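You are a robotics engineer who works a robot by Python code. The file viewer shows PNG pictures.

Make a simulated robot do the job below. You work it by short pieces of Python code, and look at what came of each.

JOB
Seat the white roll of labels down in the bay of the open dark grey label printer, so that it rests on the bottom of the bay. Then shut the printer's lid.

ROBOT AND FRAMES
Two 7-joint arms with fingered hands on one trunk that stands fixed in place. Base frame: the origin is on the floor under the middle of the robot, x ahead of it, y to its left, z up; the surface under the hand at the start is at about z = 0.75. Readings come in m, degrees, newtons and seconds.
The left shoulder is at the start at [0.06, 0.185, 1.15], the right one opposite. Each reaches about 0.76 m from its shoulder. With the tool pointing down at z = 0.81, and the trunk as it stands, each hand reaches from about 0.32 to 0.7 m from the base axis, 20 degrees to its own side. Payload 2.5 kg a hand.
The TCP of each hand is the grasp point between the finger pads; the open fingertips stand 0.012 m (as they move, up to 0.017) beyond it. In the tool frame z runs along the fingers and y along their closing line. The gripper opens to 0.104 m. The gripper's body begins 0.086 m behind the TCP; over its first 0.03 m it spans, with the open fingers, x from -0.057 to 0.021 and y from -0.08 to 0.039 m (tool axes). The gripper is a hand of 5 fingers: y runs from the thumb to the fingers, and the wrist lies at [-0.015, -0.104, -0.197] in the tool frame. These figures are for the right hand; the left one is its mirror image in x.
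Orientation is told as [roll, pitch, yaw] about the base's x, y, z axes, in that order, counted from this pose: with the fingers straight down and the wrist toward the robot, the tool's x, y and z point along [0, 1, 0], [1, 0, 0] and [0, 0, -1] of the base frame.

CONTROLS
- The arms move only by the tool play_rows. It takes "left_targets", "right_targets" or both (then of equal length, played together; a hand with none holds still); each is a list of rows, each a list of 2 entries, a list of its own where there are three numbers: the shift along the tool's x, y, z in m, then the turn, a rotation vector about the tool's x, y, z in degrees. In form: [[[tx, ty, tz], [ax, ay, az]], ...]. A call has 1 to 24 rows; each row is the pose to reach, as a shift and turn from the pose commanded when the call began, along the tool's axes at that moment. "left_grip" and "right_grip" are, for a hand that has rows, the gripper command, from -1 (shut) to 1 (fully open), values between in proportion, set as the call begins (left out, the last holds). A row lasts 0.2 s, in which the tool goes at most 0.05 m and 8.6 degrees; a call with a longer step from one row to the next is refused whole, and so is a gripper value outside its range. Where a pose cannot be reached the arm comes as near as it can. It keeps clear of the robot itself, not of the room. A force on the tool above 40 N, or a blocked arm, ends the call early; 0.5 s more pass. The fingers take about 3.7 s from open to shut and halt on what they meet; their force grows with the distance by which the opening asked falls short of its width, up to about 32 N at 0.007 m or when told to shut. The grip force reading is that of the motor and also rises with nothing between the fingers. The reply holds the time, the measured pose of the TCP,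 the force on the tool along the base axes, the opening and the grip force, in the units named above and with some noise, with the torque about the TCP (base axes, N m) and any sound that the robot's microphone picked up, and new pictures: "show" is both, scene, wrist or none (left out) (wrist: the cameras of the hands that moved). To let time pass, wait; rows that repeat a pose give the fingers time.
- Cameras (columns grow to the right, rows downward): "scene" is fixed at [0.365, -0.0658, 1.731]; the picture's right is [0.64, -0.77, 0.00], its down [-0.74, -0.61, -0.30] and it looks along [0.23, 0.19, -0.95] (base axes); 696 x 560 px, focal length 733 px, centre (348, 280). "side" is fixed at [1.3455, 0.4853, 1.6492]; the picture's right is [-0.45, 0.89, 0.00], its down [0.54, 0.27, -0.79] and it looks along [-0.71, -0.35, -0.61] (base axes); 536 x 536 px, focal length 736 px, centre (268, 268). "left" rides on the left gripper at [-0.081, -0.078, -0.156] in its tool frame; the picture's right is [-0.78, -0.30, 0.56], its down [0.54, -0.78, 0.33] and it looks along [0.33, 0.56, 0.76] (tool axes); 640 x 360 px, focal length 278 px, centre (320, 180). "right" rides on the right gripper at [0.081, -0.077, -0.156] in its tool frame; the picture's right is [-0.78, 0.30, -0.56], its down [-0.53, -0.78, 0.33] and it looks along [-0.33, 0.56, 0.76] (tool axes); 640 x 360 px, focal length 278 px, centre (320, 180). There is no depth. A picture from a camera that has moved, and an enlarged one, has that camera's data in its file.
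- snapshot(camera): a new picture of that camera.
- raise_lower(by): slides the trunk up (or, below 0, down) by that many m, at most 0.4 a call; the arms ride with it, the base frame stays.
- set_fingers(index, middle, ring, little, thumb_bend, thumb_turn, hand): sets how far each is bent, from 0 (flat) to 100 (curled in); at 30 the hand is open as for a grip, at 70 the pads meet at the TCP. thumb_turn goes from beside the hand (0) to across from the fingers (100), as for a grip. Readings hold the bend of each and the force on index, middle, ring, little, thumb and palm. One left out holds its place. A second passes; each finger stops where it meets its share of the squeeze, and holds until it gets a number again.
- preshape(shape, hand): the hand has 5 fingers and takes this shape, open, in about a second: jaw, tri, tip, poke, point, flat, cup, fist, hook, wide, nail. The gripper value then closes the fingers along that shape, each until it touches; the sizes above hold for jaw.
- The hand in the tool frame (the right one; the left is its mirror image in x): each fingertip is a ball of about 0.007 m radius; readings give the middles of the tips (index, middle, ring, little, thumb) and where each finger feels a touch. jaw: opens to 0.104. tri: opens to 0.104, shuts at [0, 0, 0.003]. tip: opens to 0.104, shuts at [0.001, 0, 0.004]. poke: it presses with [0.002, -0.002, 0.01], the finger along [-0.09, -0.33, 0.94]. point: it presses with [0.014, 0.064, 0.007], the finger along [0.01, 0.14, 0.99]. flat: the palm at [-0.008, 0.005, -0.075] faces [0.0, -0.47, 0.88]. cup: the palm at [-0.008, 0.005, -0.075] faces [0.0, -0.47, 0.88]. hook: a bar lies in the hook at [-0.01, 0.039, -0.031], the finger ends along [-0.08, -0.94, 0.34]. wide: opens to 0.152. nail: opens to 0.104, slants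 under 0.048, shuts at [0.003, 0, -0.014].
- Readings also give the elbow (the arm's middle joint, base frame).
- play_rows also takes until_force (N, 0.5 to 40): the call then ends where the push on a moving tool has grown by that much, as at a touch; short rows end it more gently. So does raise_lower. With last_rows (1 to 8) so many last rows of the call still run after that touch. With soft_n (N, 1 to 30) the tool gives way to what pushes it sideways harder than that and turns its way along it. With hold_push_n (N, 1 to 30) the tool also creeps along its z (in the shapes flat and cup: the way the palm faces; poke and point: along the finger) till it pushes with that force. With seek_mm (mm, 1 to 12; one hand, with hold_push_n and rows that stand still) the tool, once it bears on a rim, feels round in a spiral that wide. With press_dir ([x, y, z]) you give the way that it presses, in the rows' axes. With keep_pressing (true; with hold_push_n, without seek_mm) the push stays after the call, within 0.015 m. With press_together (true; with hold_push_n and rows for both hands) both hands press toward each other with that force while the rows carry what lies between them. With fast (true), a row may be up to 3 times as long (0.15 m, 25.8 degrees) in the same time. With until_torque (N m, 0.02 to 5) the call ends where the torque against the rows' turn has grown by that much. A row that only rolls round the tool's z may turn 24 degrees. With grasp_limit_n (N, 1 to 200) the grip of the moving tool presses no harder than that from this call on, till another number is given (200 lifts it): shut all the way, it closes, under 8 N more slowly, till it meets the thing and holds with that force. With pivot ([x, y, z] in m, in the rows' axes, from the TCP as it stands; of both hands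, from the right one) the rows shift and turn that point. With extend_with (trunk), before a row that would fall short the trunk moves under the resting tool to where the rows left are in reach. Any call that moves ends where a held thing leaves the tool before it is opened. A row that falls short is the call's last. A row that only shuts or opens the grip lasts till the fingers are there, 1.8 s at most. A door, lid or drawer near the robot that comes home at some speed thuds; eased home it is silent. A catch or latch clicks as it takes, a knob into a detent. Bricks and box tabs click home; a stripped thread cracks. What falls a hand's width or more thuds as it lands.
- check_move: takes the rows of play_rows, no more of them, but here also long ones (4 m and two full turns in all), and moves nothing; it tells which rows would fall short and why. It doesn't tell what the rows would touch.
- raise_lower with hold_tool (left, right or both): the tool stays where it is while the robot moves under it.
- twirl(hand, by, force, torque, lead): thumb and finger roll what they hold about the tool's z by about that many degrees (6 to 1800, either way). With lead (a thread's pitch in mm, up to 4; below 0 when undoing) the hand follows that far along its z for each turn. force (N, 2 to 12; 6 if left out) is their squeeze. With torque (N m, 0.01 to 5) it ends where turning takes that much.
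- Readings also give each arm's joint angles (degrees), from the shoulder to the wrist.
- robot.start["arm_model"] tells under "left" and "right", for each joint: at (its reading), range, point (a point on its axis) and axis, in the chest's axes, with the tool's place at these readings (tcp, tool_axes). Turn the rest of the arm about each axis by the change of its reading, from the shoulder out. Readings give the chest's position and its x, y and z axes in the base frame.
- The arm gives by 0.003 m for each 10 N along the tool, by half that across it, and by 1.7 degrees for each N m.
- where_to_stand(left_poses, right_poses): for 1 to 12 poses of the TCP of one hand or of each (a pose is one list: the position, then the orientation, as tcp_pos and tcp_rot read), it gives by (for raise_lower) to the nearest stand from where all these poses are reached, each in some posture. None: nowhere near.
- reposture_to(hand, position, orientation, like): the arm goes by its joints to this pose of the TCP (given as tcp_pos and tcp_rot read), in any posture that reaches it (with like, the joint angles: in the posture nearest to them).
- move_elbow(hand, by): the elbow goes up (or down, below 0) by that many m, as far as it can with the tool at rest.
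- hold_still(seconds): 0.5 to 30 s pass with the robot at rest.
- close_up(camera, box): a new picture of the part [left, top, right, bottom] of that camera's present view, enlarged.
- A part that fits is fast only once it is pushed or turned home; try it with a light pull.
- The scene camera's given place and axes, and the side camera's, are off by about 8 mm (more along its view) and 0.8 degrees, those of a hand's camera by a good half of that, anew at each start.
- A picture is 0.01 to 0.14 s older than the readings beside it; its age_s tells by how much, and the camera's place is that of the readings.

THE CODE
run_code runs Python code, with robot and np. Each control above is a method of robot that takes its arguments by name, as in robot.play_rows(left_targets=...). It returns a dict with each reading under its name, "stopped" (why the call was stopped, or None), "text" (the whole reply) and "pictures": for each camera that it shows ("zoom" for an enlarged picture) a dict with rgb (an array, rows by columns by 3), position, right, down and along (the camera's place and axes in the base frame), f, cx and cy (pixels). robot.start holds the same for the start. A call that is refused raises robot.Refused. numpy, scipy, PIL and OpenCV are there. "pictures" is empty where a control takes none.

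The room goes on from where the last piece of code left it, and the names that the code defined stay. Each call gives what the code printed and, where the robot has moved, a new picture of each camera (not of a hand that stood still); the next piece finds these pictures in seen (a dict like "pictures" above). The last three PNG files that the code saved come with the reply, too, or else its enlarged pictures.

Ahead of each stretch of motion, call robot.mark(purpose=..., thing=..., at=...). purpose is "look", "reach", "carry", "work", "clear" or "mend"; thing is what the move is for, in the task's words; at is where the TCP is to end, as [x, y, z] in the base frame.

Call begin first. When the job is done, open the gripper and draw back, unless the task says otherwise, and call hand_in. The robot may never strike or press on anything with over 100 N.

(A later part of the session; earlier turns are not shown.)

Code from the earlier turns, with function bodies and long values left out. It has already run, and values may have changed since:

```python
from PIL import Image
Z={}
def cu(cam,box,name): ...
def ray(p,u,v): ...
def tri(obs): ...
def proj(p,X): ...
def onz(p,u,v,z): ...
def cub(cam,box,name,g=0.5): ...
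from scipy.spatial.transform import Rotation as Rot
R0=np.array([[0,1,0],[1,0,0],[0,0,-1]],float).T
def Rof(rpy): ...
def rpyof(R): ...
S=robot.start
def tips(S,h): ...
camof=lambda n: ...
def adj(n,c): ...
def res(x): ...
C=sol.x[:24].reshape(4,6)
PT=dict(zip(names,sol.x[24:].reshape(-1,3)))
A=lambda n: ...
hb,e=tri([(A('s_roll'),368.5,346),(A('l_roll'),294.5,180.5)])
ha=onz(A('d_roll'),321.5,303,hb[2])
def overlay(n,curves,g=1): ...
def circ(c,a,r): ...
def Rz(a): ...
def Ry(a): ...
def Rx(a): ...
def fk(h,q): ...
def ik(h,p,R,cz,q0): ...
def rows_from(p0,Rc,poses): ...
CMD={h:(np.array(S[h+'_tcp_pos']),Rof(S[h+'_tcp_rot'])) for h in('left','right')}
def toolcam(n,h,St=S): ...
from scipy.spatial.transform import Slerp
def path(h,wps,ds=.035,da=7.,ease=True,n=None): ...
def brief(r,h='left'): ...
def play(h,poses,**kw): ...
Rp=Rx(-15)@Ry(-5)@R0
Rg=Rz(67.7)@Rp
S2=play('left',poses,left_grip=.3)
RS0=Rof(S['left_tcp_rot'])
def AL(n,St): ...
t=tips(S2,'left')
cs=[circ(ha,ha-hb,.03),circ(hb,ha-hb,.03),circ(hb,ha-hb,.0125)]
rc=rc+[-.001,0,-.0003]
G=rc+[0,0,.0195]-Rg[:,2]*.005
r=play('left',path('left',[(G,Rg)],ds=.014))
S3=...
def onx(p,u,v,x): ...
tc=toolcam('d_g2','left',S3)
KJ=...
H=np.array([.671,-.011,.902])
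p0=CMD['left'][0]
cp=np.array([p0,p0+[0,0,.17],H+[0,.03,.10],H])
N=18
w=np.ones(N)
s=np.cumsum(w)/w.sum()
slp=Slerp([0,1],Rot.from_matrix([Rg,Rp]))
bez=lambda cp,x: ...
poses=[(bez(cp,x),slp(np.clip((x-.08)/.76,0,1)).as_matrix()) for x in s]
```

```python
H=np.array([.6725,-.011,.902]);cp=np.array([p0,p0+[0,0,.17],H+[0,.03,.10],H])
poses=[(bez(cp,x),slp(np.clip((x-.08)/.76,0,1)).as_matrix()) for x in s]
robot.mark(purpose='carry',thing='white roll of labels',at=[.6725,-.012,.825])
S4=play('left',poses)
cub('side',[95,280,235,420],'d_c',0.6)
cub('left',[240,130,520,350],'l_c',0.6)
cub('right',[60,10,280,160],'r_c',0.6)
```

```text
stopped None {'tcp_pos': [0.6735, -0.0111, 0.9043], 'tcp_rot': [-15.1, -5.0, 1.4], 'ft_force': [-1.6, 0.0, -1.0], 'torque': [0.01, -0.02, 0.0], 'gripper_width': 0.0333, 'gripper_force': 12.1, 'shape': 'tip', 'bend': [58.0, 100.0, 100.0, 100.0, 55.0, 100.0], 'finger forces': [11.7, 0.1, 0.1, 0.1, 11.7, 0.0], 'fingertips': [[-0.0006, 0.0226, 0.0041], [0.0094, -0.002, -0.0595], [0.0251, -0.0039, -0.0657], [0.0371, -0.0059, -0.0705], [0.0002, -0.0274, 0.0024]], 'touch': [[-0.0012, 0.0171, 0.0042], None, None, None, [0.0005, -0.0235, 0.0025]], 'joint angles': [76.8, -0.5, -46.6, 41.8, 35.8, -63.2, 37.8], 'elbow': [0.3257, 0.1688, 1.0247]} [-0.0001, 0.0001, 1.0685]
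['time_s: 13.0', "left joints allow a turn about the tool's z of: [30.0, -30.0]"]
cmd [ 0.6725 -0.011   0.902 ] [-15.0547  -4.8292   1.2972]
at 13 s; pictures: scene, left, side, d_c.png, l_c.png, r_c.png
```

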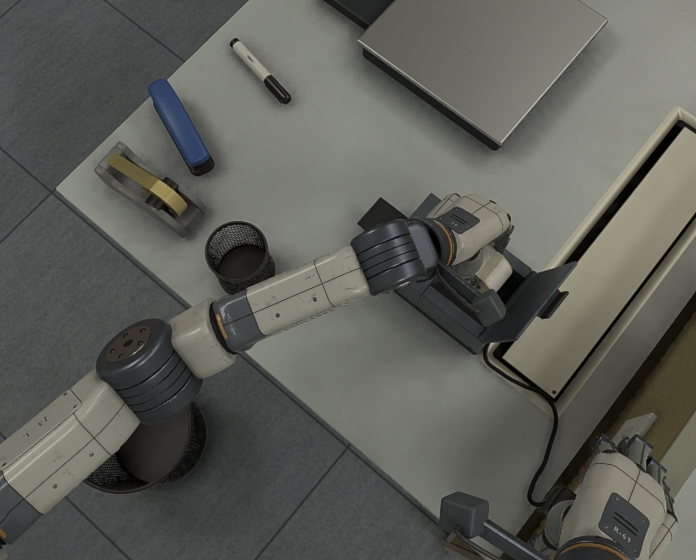

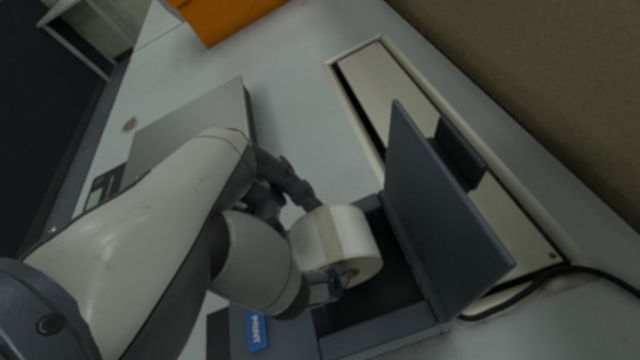

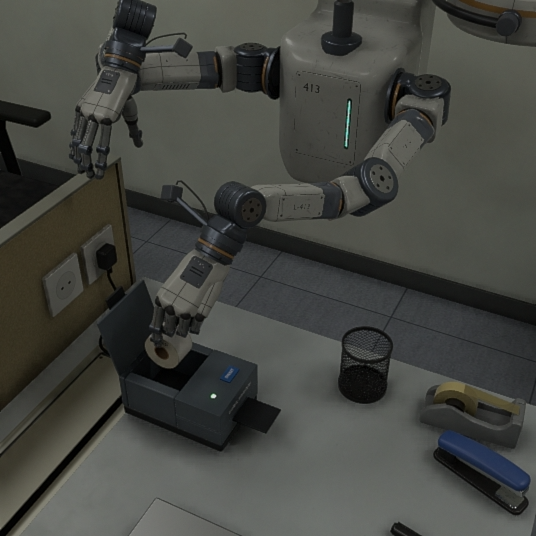

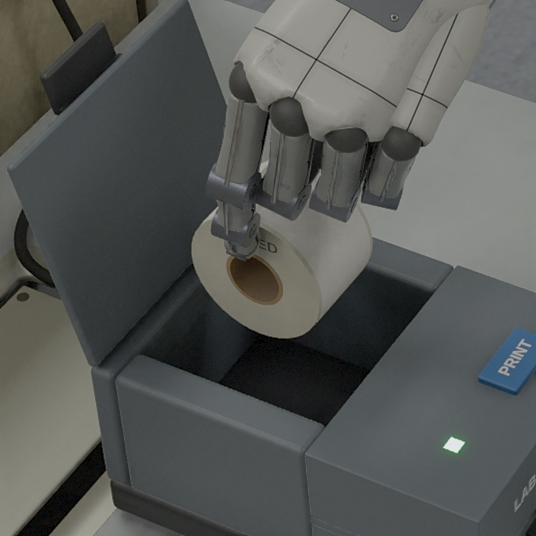

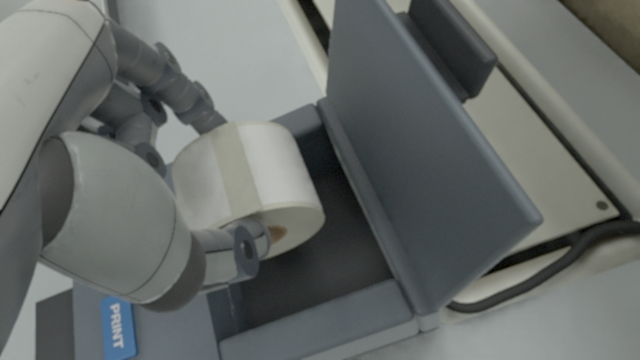

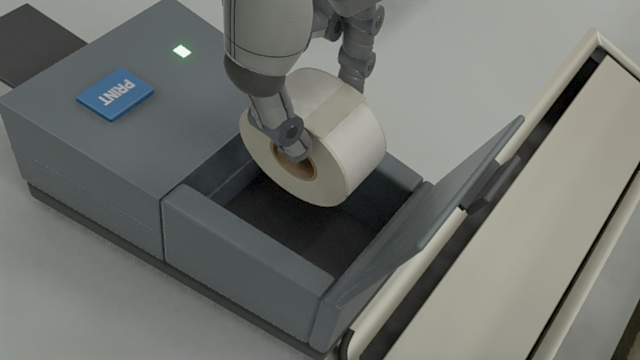

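```python
L=AL('l_c',S4);Rr=A('r_c');D=A('d_c')
print('bay_nb',tri([(L,393,278),(Rr,334,279)]),proj(L,PT['bay_nb']),proj(Rr,PT['bay_nb']))
print('bay_nf',tri([(L,221,340),(Rr,183,183),(D,433,291)]),proj(L,PT['bay_nf']),proj(Rr,PT['bay_nf']))
print('led',tri([(Rr,182,51),(D,454.5,445)]))
print('thumb IP cap',tri([(L,247,250),(Rr,291,132)]))
print('idx DIP cap',tri([(L,203,95),(Rr,371,64)]))
print('idx PIP cap',tri([(L,168,57),(Rr,379,18)]))
print('hole near',onx(Rr,294,160,.651),'hole far',onx(D,255,279,.6915))
print('tail',tri([(L,234,122),(Rr,365,97)]),tri([(L,263,204),(Rr,323,139)]))
print('lid near',tri([(L,540,220),(Rr,419,251),(A('d_pr'),151,50)]))
bay=[[.6286,.030,.834],[.714,.030,.834],[.714,-.060,.834],[.6286,-.060,.834],[.6286,.030,.834]]
c=np.array([.6712,-.0125,.8783]);ex=np.array([1.,0,0])
cs=[bay,circ(c-.02*ex,ex,.03),circ(c+.02*ex,ex,.03)]
Image.fromarray(overlay(L,cs,.6)).save('o1.png');Image.fromarray(overlay(Rr,cs,.6)).save('o2.png');Image.fromarray(overlay(D,cs,.6)).save('o3.png')
```

```text
bay_nb (array([ 0.6293, -0.0569,  0.8276]), [1.4, 1.4]) [398.9921 273.8487] [335.0545 277.404 ]
bay_nf (array([0.6283, 0.0289, 0.8332]), [0.9, 0.5, 0.7]) [222.977  337.7807] [184.3205 181.5566]
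led (array([0.7009, 0.0797, 0.8347]), [0.4, 0.4])
thumb IP cap (array([ 0.6347, -0.0169,  0.9181]), [1.5, 1.5])
idx DIP cap (array([ 0.7056, -0.0163,  0.9137]), [2.2, 2.2])
idx PIP cap (array([ 0.716 , -0.0108,  0.9337]), [2.0, 2.0])
hole near [ 0.651  -0.0144  0.8774] hole far [ 0.6915 -0.0141  0.8756]
tail (array([ 0.6916, -0.0235,  0.9054]), [1.7, 1.7]) (array([ 0.6537, -0.0237,  0.903 ]), [1.3, 1.3])
lid near (array([ 0.6101, -0.0946,  0.9303]), [2.0, 1.8, 0.8])
at 13 s; pictures: o1.png, o2.png, o3.png
```

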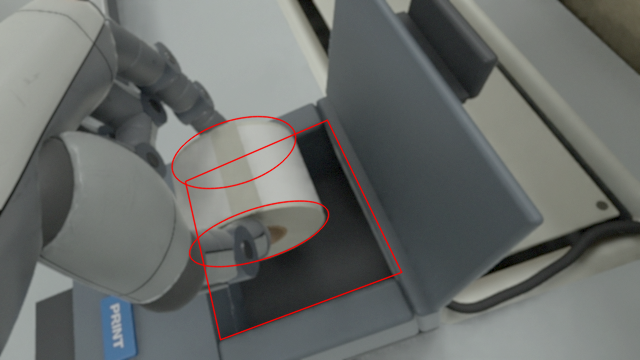

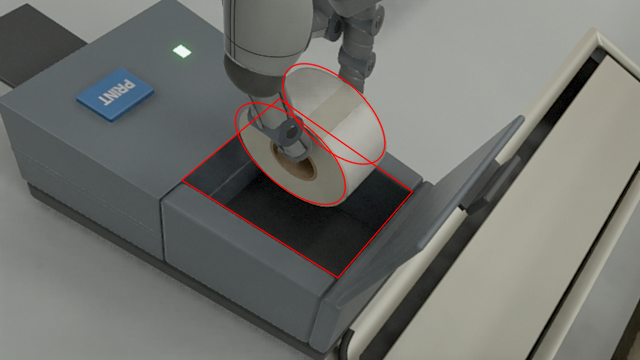

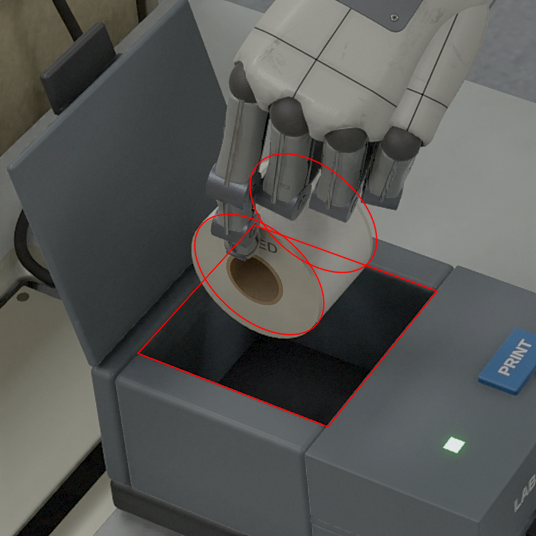

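```python
robot.mark(purpose='carry',thing='white roll of labels',at=[.673,-.012,.825])
S5=play('left',path('left',[([.673,-.012,.85],Rp),([.673,-.012,.818],Rp)],ds=.005,ease=False),until_force=3)
cub('side',[95,290,235,430],'d_c2',0.6)
cub('left',[240,130,520,350],'l_c2',0.6)
cub('right',[60,10,280,160],'r_c2',0.6)
```

```text
stopped stopped in row 17 (left hand): the force on the tool changed by as much as was asked; the commanded pose now lies on the row's line, as far along as the tool got {'tcp_pos': [0.6753, -0.0107, 0.8254], 'tcp_rot': [-15.1, -5.0, 1.4], 'ft_force': [0.6, -0.8, 0.6], 'torque': [0.0, 0.01, 0.01], 'gripper_width': 0.0332, 'gripper_force': 12.0, 'shape': 'tip', 'bend': [58.0, 100.0, 100.0, 100.0, 55.0, 100.0], 'finger forces': [12.1, 0.0, 0.0, 0.0, 11.9, 0.0], 'fingertips': [[-0.0006, 0.0226, 0.0041], [0.0094, -0.002, -0.0595], [0.0251, -0.0039, -0.0657], [0.0371, -0.0059, -0.0705], [0.0002, -0.0274, 0.0024]], 'touch': [[-0.0012, 0.0177, 0.0037], None, None, None, [-0.0002, -0.0224, 0.0029]], 'joint angles': [69.8, -1.9, -47.5, 36.9, 32.8, -53.1, 37.1], 'elbow': [0.3155, 0.1625, 0.9866]} [-0.0003, 0.0001, 1.0684]
['time_s: 17.0', "left joints allow a turn about the tool's z of: [30.0, -20.0]", "stopped in row 17 (left hand): the force on the tool changed by as much as was asked; the commanded pose now lies on the row's line, as far along as the tool got"]
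cmd [ 0.6753 -0.0107  0.8254] [-15.1  -5.    1.4]
at 17 s; pictures: scene, left, side, d_c2.png, l_c2.png, r_c2.png
```

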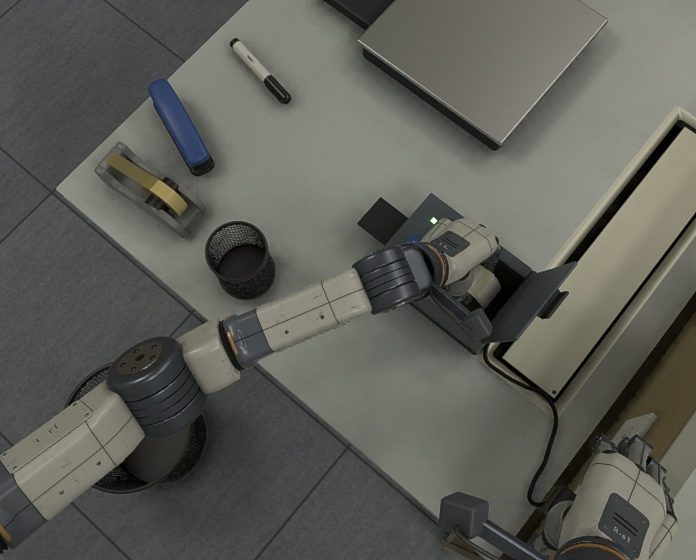

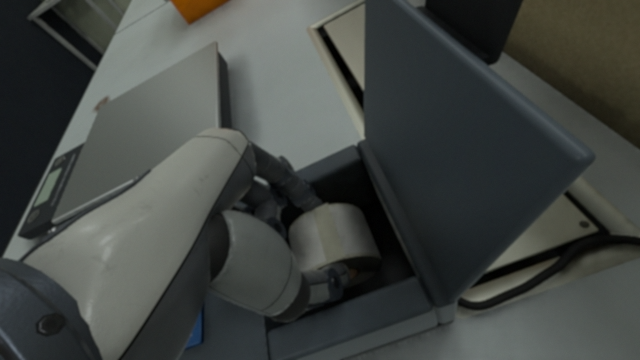

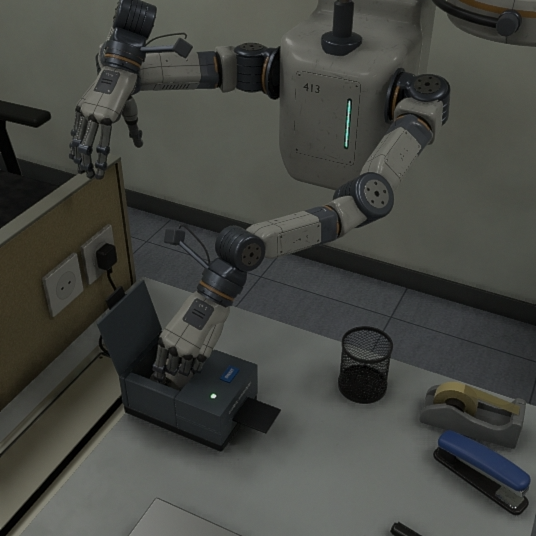

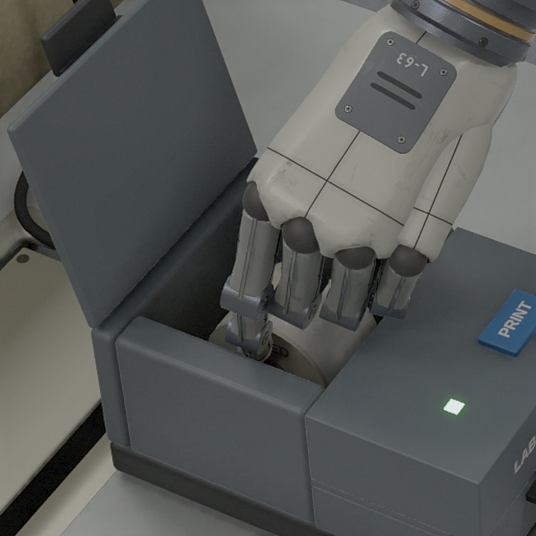

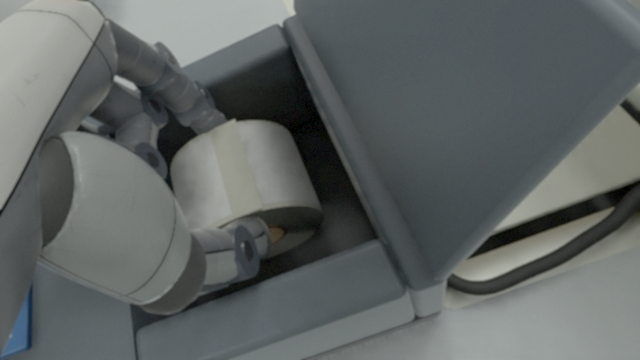

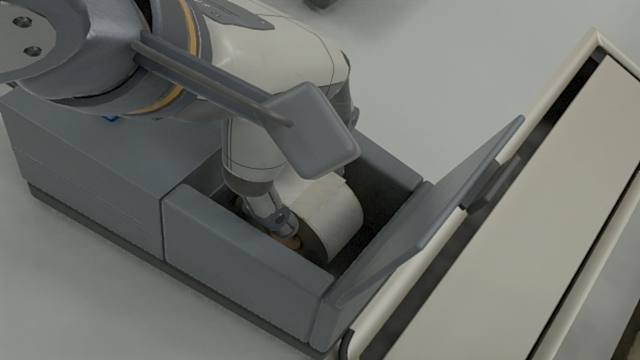

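```python
CMD['left']=(np.array([.673,-.012,.8254]),Rp)
robot.mark(purpose='clear',thing='white roll of labels',at=[.672,-.008,.90])
r=play('left',[CMD['left']],left_grip=-.16)
if not r['stopped'] and max(r['left_finger forces'])<2:
    S6=play('left',path('left',[([.672,-.012,.85],Rp),([.672,-.008,.90],Rp)],ds=.018))
cub('side',[95,290,235,430],'d_c3',0.6)
cub('left',[240,130,520,350],'l_c3',0.6)
cub('right',[60,10,280,160],'r_c3',0.6)
```

```text
stopped None {'tcp_pos': [0.6753, -0.0125, 0.8279], 'tcp_rot': [-15.2, -5.1, 1.4], 'ft_force': [0.1, 1.1, 3.6], 'mean force': [-0.33, 0.26, 1.81], 'torque': [0.03, 0.06, 0.0], 'gripper_width': 0.0433, 'gripper_force': 0.0, 'shape': 'tip', 'bend': [56.0, 100.0, 100.0, 100.0, 52.0, 100.0], 'finger forces': [5.0, 0.0, 0.0, 0.0, 4.7, 0.1], 'fingertips': [[-0.0016, 0.0251, 0.0041], [0.0094, -0.002, -0.0595], [0.0251, -0.0039, -0.0657], [0.0371, -0.0059, -0.0705], [-0.0011, -0.0309, 0.0022]], 'touch': [[-0.0007, 0.0369, -0.0044], None, None, None, [0.0008, -0.047, -0.0118]], 'joint angles': [69.8, -1.8, -47.4, 37.1, 32.8, -53.2, 37.2], 'elbow': [0.317, 0.1627, 0.9883]} [-0.0005, 0.0001, 1.0685]
['time_s: 18.7', "left joints allow a turn about the tool's z of: [30.0, -20.0]"]
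cmd [ 0.673  -0.012   0.8254] [-15.0547  -4.8292   1.2972]
at 19 s; pictures: scene, left, side, d_c3.png, l_c3.png, r_c3.png
```

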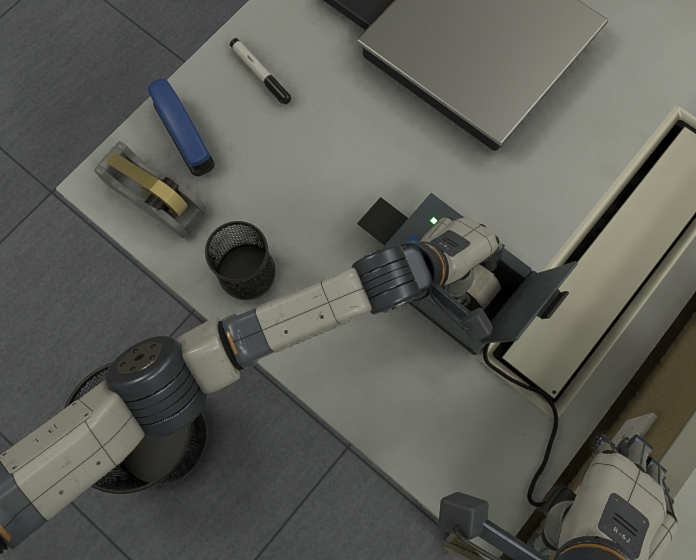

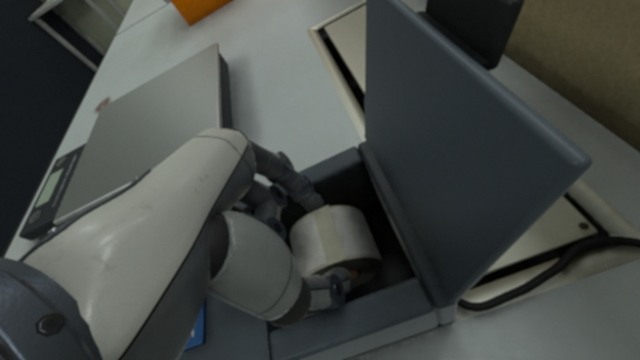

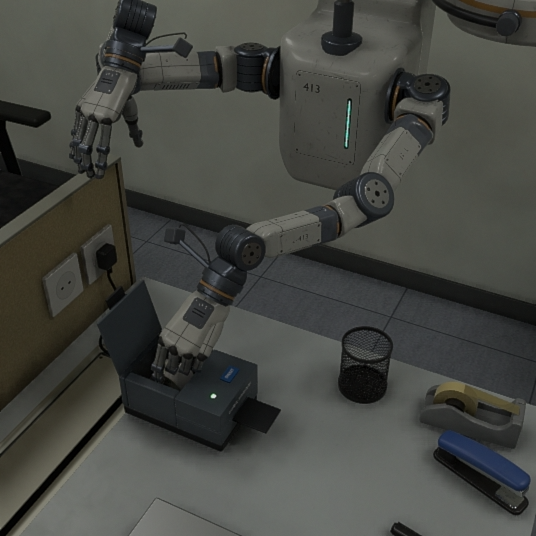

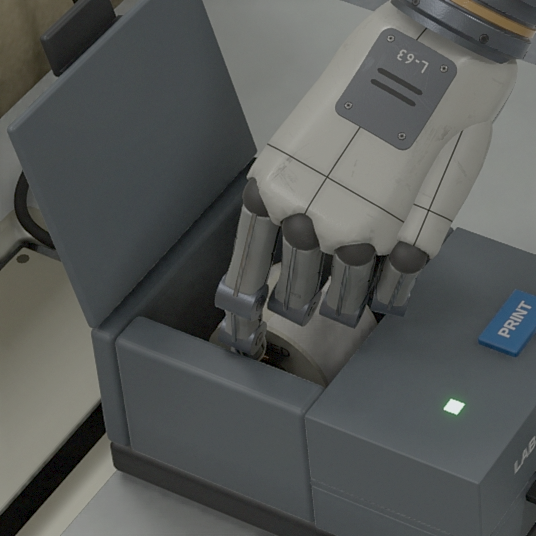

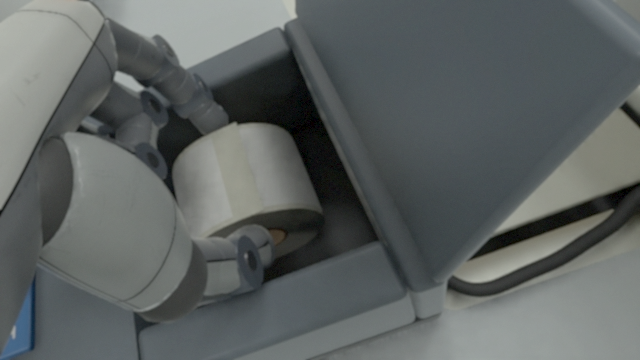

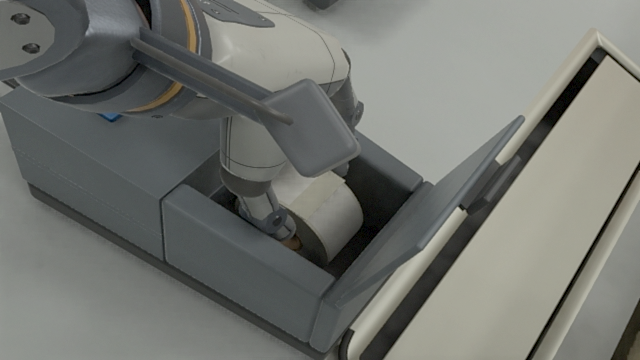

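```python
robot.mark(purpose='clear',thing='white roll of labels',at=[.673,-.012,.91])
S6=play('left',[(np.array([.673,-.012,z]),Rp) for z in(.829,.834,.841,.852,.868,.888,.903,.91)])
cub('side',[95,280,235,420],'d_c3',0.6)
cub('left',[240,130,520,350],'l_c3',0.6)
cub('right',[60,10,280,160],'r_c3',0.6)
```

```text
stopped None {'tcp_pos': [0.6738, -0.0107, 0.9103], 'tcp_rot': [-15.1, -5.0, 1.4], 'ft_force': [0.7, 0.0, -0.8], 'torque': [-0.03, 0.02, 0.02], 'gripper_width': 0.0426, 'gripper_force': 0.1, 'shape': 'tip', 'bend': [53.0, 93.0, 95.0, 96.0, 54.0, 100.0], 'finger forces': [0.0, 0.0, 0.1, 0.0, 0.1, 0.0], 'fingertips': [[0.0, 0.029, 0.0052], [0.0087, -0.004, -0.0477], [0.025, -0.0069, -0.0549], [0.0354, -0.0081, -0.0623], [0.0001, -0.0299, 0.0029]], 'joint angles': [77.4, -1.2, -44.5, 41.0, 34.5, -64.1, 36.8], 'elbow': [0.3275, 0.1666, 1.0251]} [-0.0002, 0.0001, 1.0685]
['time_s: 20.8', "left joints allow a turn about the tool's z of: [30.0, -20.0]"]
cmd [ 0.673 -0.012  0.91 ] [-15.0547  -4.8292   1.2972]
at 21 s; pictures: scene, left, side, d_c3.png, l_c3.png, r_c3.png
```

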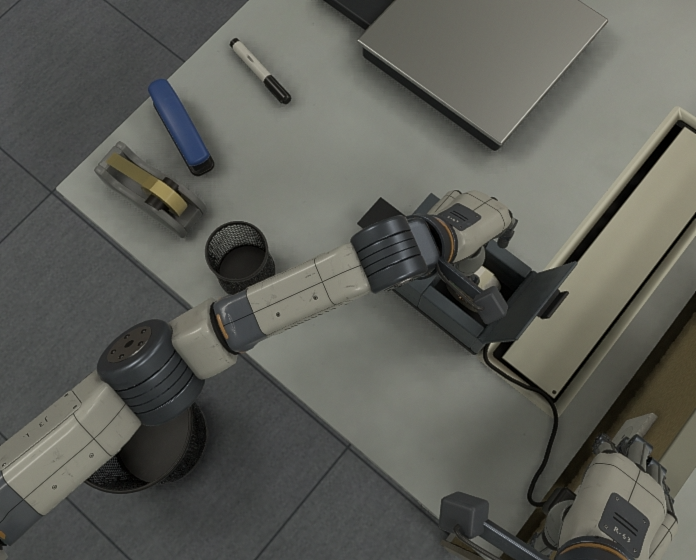

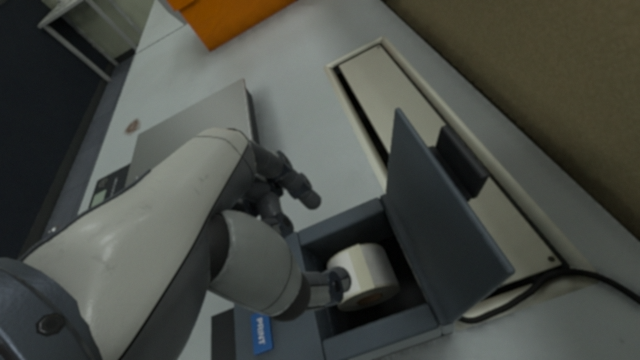

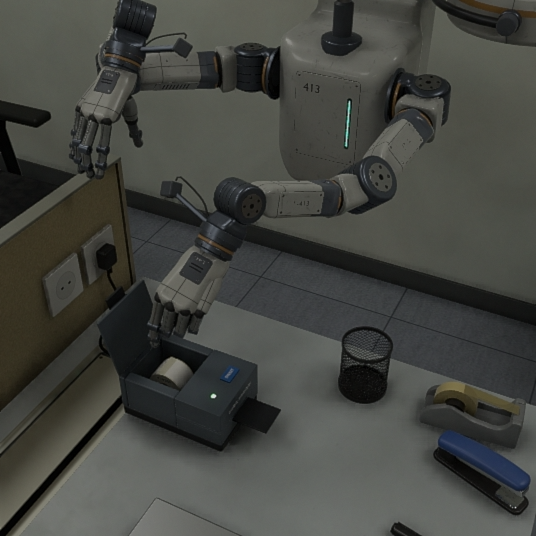

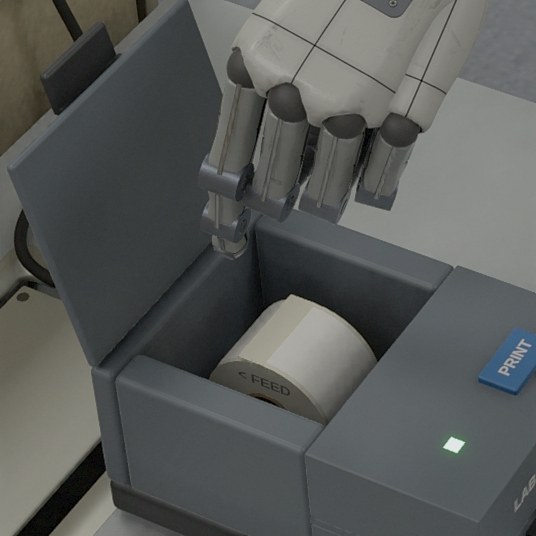

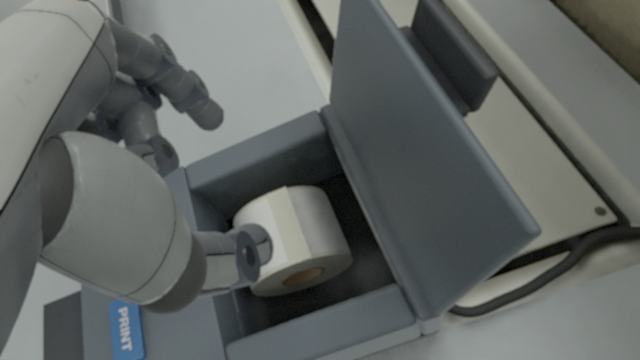

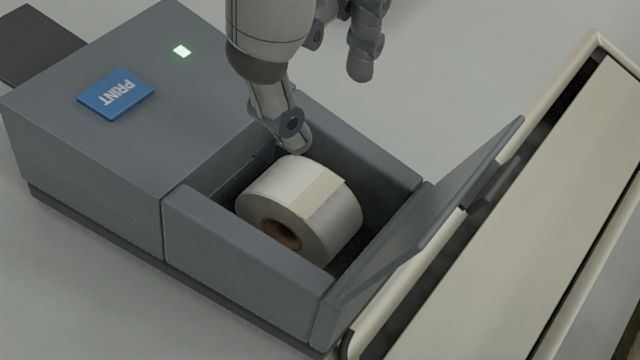

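```python
L=AL('l_c3',S6);Rr=A('r_c3');D=A('d_c3')
print('tail far',tri([(L,286,186),(Rr,346,180),(D,244,362)]),'near',tri([(L,311,257),(Rr,305,220),(D,291,294)]))
print('hole',tri([(L,304,276),(Rr,281,234)]))
print('lid bottom far',tri([(L,330,103),(D,95,365)]),onx(D,95,365,.7305))
print('lid bottom near',onx(A('d_bay'),298,239,.6115),onx(L,430,318,.6115),onx(Rr,336,309,.6115))
print('lid top far',onx(D,8,168,.7305),onx(D,14,169,.7305))
print('back wall far top',onx(D,91,368,.7305),onx(D,111,376,.7305))
Sb=A('s_bay')
for n,u,v in [('tab outer tip',531,385),('tab inner tip',523,381),('tab outer base',503,388),('block',489,379)]: print(n,onx(Sb,u,v,.651))
for n,u,v in [('tab tip',497,72),('tab base',477,110),('block',464,116)]: print(n,onx(L,u,v,.651))
for n,u,v in [('tab tip',40,75),('tab base',53,112)]: print(n,onx(D,u,v,.691))
cub('left',[400,100,540,290],'l_tab',0.5)
cub('right',[195,40,275,120],'r_tab',0.5)
cub('scene',[510,255,590,345],'s_tab',0.5)
```

```text
tail far (array([ 0.6945, -0.0246,  0.8275]), [0.1, 1.9, 1.9]) near (array([ 0.6531, -0.0252,  0.8293]), [0.9, 0.5, 0.6])
hole (array([ 0.6532, -0.0134,  0.7991]), [0.1, 0.1])
lid bottom far (array([ 0.7287, -0.0683,  0.8363]), [1.4, 1.4]) [ 0.7305 -0.0684  0.8384]
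lid bottom near [ 0.6115 -0.0688  0.8357] [ 0.6115 -0.0646  0.8271] [ 0.6115 -0.0699  0.8314]
lid top far [ 0.7305 -0.0952  0.9328] [ 0.7305 -0.0923  0.9334]
back wall far top [ 0.7305 -0.0708  0.8356] [ 0.7305 -0.0611  0.8355]
tab outer tip [ 0.651  -0.1082  0.9439]
tab inner tip [ 0.651  -0.1057  0.9425]
tab outer base [ 0.651  -0.103   0.9268]
block [ 0.651  -0.0981  0.9256]
tab tip [ 0.651  -0.1069  0.9434]
tab base [ 0.651  -0.1025  0.9242]
block [ 0.651  -0.0982  0.9236]
tab tip [ 0.691  -0.1074  0.9453]
tab base [ 0.691  -0.1039  0.9276]
at 21 s; pictures: l_tab.png, r_tab.png, s_tab.png
```

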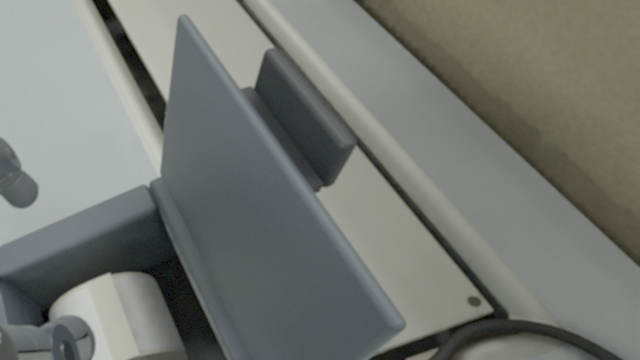

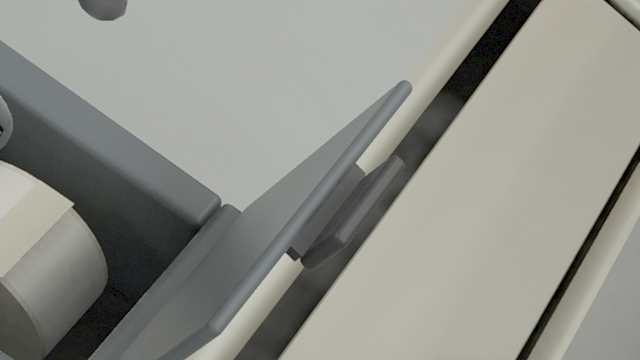

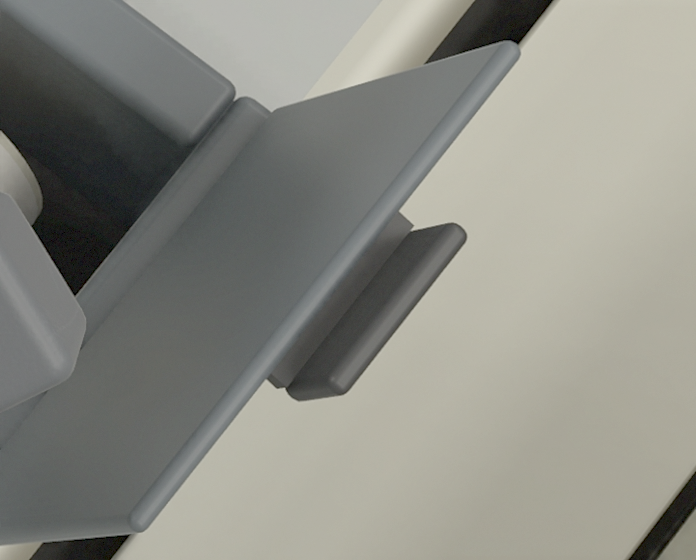

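```python
HG=np.array([.6705,-.069,.8355])
def lidpt(th,s,n,x=0):
    t=np.radians(th);return HG+[x,s*np.cos(t)-n*np.sin(t),s*np.sin(t)+n*np.cos(t)]
def tolid(p,th=104):
    t=np.radians(th);d=p-HG;return np.array([d[0],d[1]*np.cos(t)+d[2]*np.sin(t),-d[1]*np.sin(t)+d[2]*np.cos(t)])
Lt=AL('l_tab',S6)
for nm,o in [('near tip',[(Lt,353,144),(A('r_tab'),341,240),(A('s_tab'),341,388)]),('near base',[(Lt,329,183),(A('r_tab'),306,265),(A('s_tab'),296,395)]),('far tip',[(Lt,272,50),(A('r_tab'),401,159),(A('s_tab'),459,231),(D,42,75)])]:
    x,e=tri(o);print(nm,x,e,tolid(x))
def lidpose(th,ro,s=.1095,n=.010):
    R=Rx(ro)@Ry(-5)@R0;return lidpt(th,s,n)-R[:,2]*.004,R
Gt,Rt=lidpose(104,-45);print(Gt)
p0=CMD['left'][0];cp=np.array([p0,p0+[0,-.01,.05],Gt-Rt[:,2]*.04+[0,0,.015],Gt])
N=9;w=np.ones(N);w[0]=.6;w[-1]=.35;w[-2]=.7;s=np.cumsum(w)/w.sum();slp=Slerp([0,1],Rot.from_matrix([Rp,Rt]))
app=[(bez(cp,x),slp(min(1,x/.7)).as_matrix()) for x in s]
for p,R in app: print(p,rpyof(R).round(0),tolid(p+R[:,2]*.004))
arc=[lidpose(th,np.interp(th,[0,40,104],[-15,-18,-45])) for th in np.linspace(104,0,14)[1:]]
print(robot.check_move(left_targets=rows_from(*CMD['left'],app+arc))['text'])
q=np.array(S6['left_joint angles'])
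for p,R in app[-2:]+arc[::3]:
    q,e=ik('left',p,R,1.0685,q);print(q.round(0),round(e,2))
```

```text
near tip [ 0.6525 -0.1077  0.9406] [0.9, 0.7, 0.3] [-0.018   0.1113  0.0121]
near base [ 0.6527 -0.103   0.923 ] [0.7, 0.6, 0.1] [-0.0178  0.0931  0.0118]
far tip [ 0.6893 -0.1072  0.9432] [1.6, 0.9, 0.4, 1.0] [0.0188 0.1137 0.011 ]
[ 0.6702 -0.1024  0.9421]
[ 0.6729 -0.0151  0.9213] [-18.  -5.   2.] [ 0.0027  0.0668 -0.0709]
[ 0.6723 -0.0232  0.9377] [-24.  -5.   2.] [ 0.0022  0.085  -0.0667]
[ 0.6714 -0.0342  0.9507] [-30.  -4.   2.] [ 0.0013  0.1005 -0.0589]
[ 0.6705 -0.0473  0.9596] [-35.  -4.   3.] [ 0.0003  0.1126 -0.0481]
[ 0.6696 -0.0614  0.9639] [-41.  -4.   3.] [-0.0005  0.1205 -0.0352]
[ 0.6692 -0.0758  0.9629] [-45.  -4.   4.] [-0.001   0.1233 -0.0208]
[ 0.6692 -0.0896  0.9562] [-45.  -4.   4.] [-0.0009  0.12   -0.0058]
[ 0.6697 -0.0984  0.9476] [-45.  -4.   4.] [-0.0004  0.1139  0.0048]
[ 0.6702 -0.1024  0.9421] [-45.  -4.   4.] [0.     0.1095 0.01  ]
every row is in reach
left fingertips at the last pose, as now bent (base frame): [[0.7, 0.042, 0.848], [0.663, 0.063, 0.892], [0.659, 0.08, 0.895], [0.658, 0.093, 0.899], [0.642, 0.041, 0.844]]
[ 72.  -5. -34.  43.  44. -52.  43.] 0.0
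[ 72.  -6. -34.  42.  44. -50.  43.] 0.0
[ 73.  -4. -35.  43.  43. -54.  43.] 0.0
[ 75.   0. -37.  46.  41. -61.  40.] 0.0
[ 75.   3. -41.  48.  38. -66.  37.] 0.0
[ 72.   6. -43.  50.  37. -65.  35.] 0.0
[ 67.   8. -44.  50.  36. -60.  34.] 0.0
at 21 s; pictures: scene, side
```

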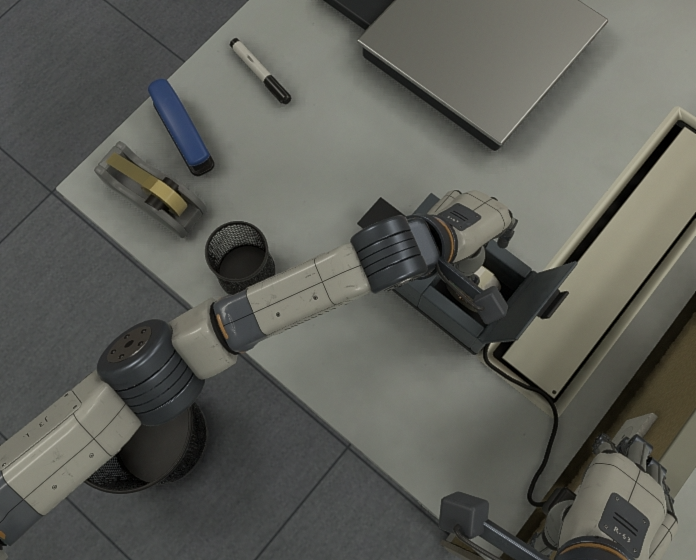

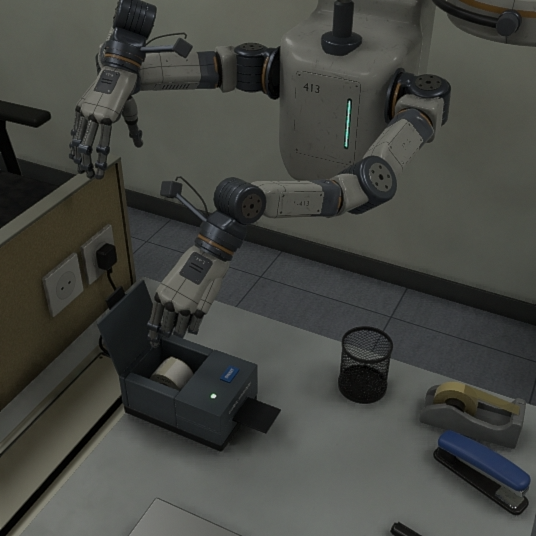

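```python
Gt,Rt=lidpose(104,-45,.108,.011)
cp=np.array([p0,p0+[0,-.01,.05],Gt-Rt[:,2]*.035+[0,0,.018],Gt])
app=[(bez(cp,x),slp(min(1,x/.7)).as_matrix()) for x in s]
robot.mark(purpose='reach',thing="printer's lid",at=list(map(float,Gt)))
S7=play('left',app,left_grip=.04)
print([tolid(t) for t in tips(S7,'left')[[0,4]]])
cub('side',[85,260,175,350],'d_t',0.6)
cub('left',[270,160,430,330],'l_t',0.6)
cub('right',[195,30,285,120],'r_t',0.6)
```

```text
stopped None {'tcp_pos': [0.6703, -0.1022, 0.9412], 'tcp_rot': [-45.3, -3.7, 3.7], 'ft_force': [0.1, -0.2, 1.0], 'torque': [-0.02, -0.03, 0.0], 'gripper_width': 0.0522, 'gripper_force': 0.0, 'shape': 'tip', 'bend': [49.0, 93.0, 95.0, 96.0, 49.0, 100.0], 'finger forces': [0.0, 0.0, 0.1, 0.1, 0.0, 0.1], 'fingertips': [[-0.0003, 0.0336, 0.0048], [0.0087, -0.004, -0.0477], [0.025, -0.0069, -0.0549], [0.0354, -0.0081, -0.0623], [0.0, -0.0351, 0.0032]], 'joint angles': [73.7, -3.0, -42.6, 41.4, 50.6, -47.2, 46.0], 'elbow': [0.3207, 0.1589, 1.0094]} [-0.0002, 0.0001, 1.0688]
['time_s: 23.0', "left joints allow a turn about the tool's z of: [20.0, -30.0]"]
cmd [ 0.6702 -0.103   0.9404] [-45.1092  -3.5333   3.54  ]
[array([0.0337, 0.11  , 0.0083]), array([-0.0349,  0.1073,  0.0121])]
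at 23 s; pictures: scene, left, side, d_t.png, l_t.png, r_t.png
```

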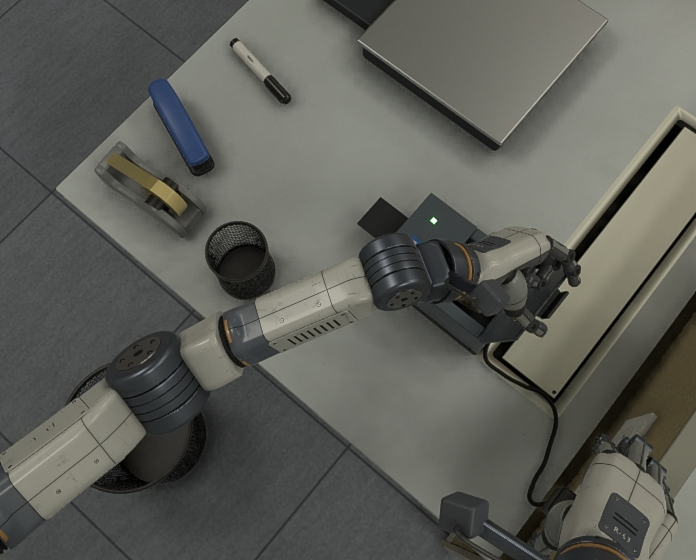

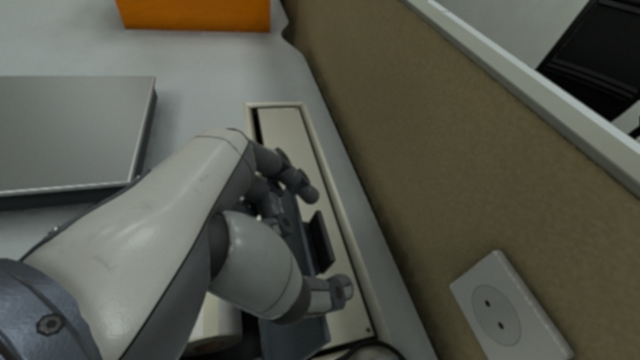

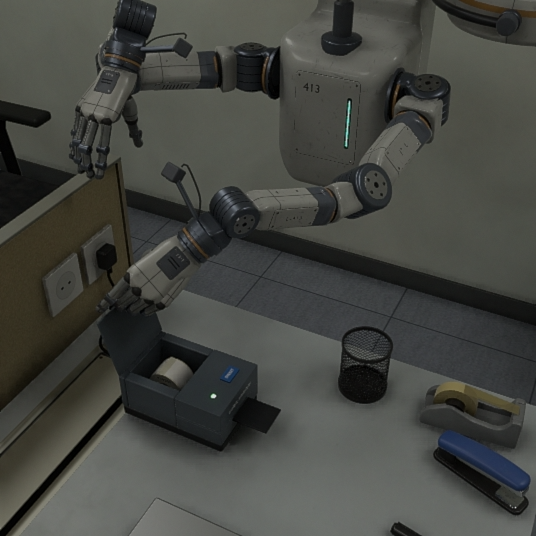

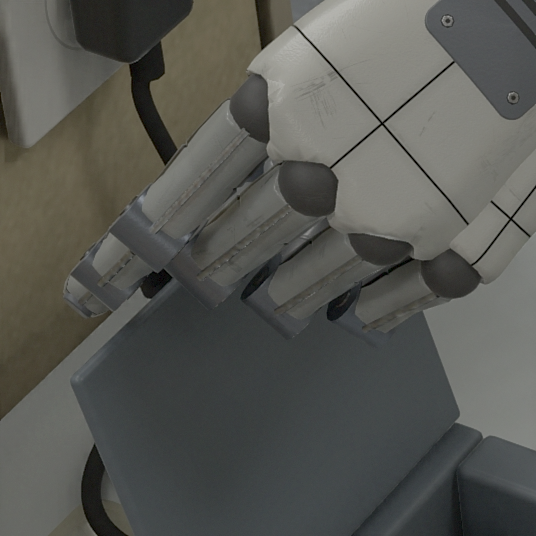

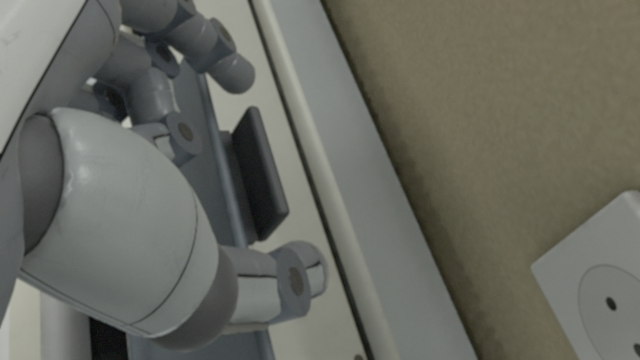

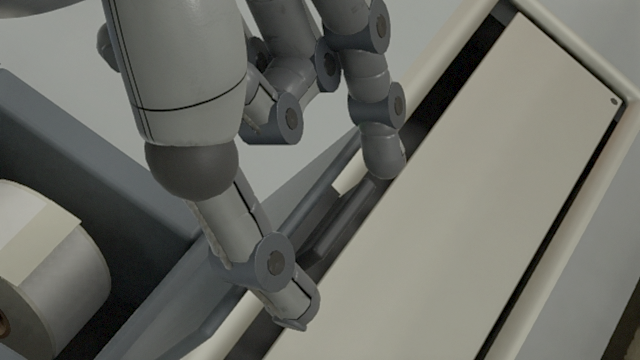

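```python
cub('scene',[510,255,600,345],'s_t',0.6)
Lt=AL('l_t',S7);Rr=A('r_t');St=A('s_t')
t=tips(S7,'left')[[0,4]]
print(proj(Lt,t),proj(Rr,t),proj(St,t),proj(A('d_t'),t))
for nm,o in [('idx',[(Lt,236,75),(Rr,384,158),(A('d_t'),92,292)]),('thumb',[(Lt,299,270),(Rr,296,303)])]:
    x,e=tri(o);print(nm,x,e,tolid(x))
def tabbox(th):
    return [[lidpt(th,s,n,x) for s,n in[(.093,.008),(.114,.008),(.114,.013),(.093,.013),(.093,.008)]] for x in(-.0195,.0205)]+[[lidpt(th,.114,n,-.0195),lidpt(th,.114,n,.0205)] for n in(.008,.013)]
Image.fromarray(overlay(Lt,tabbox(104)+[t],.6)).save('o1.png');Image.fromarray(overlay(St,tabbox(104)+[t],.6)).save('o2.png')
```

```text
[[235.4381  73.5268]
 [297.9216 266.2135]] [[376.1418 153.7473]
 [284.3844 294.0395]] [[455.2249 165.1353]
 [244.4129 460.8284]] [[104.9023 285.4331]
 [255.3884 141.118 ]]
idx [ 0.7061 -0.1057  0.9383] [1.6, 0.8, 0.8] [0.0356 0.1086 0.0107]
thumb [ 0.6371 -0.1094  0.9326] [1.7, 1.7] [-0.0334  0.104   0.0157]
at 23 s; pictures: s_t.png, o1.png, o2.png
```

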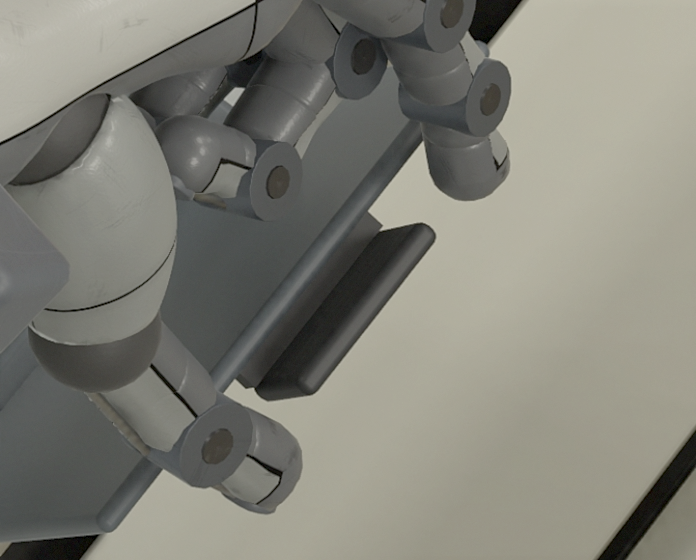

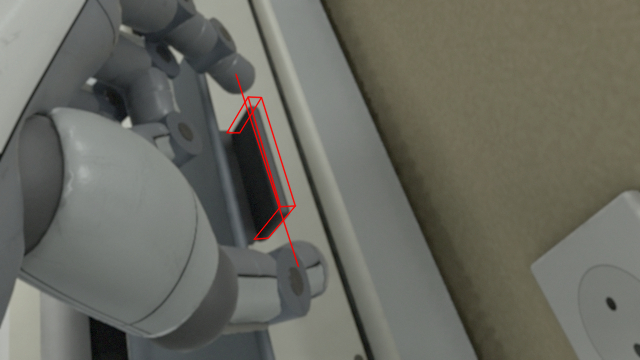

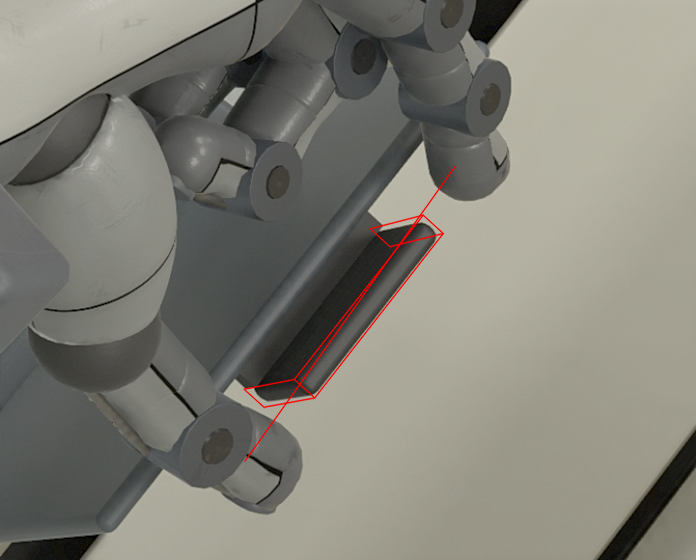

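```python
Rt2=Rz(-2)@Rt
Gt2=lidpt(104,.1085,.009)-Rt2[:,2]*.004
robot.mark(purpose='reach',thing="printer's lid",at=list(map(float,Gt2)))
S8=play('left',[(Gt2,Rt2)]*4,left_grip=-1,grasp_limit_n=6)
print([tolid(t) for t in tips(S8,'left')[[0,4]]])
cub('scene',[510,255,600,345],'s_t',0.6)
cub('left',[270,160,430,330],'l_t',0.6)
cub('right',[195,30,285,120],'r_t',0.6)
```

```text
stopped None {'tcp_pos': [0.6708, -0.1, 0.941], 'tcp_rot': [-45.3, -3.6, 1.7], 'ft_force': [-0.1, 0.4, 0.3], 'mean force': [0.06, -0.21, -0.15], 'torque': [0.01, 0.0, 0.02], 'gripper_width': 0.0364, 'gripper_force': 6.6, 'shape': 'tip', 'bend': [57.0, 95.0, 97.0, 98.0, 55.0, 100.0], 'finger forces': [5.4, 0.0, 0.0, 0.1, 5.3, 0.0], 'fingertips': [[-0.0001, 0.0236, 0.0035], [0.0077, -0.0033, -0.0497], [0.0249, -0.006, -0.0583], [0.0369, -0.0075, -0.0641], [-0.0001, -0.027, 0.0037]], 'touch': [[0.0007, 0.0196, 0.0031], None, None, None, [-0.0006, -0.021, 0.0027]], 'joint angles': [74.5, -3.2, -41.4, 39.0, 53.8, -47.4, 40.9], 'elbow': [0.3242, 0.1556, 1.0127]} [-0.0002, 0.0001, 1.0688]
['time_s: 24.3', "left joints allow a turn about the tool's z of: [20.0, -30.0]"]
cmd [ 0.6702 -0.1012  0.9414] [-45.1092  -3.5333   1.54  ]
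[array([0.0241, 0.1094, 0.0066]), array([-0.0264,  0.1066,  0.009 ])]
at 24 s; pictures: scene, left, side, s_t.png, l_t.png, r_t.png
```

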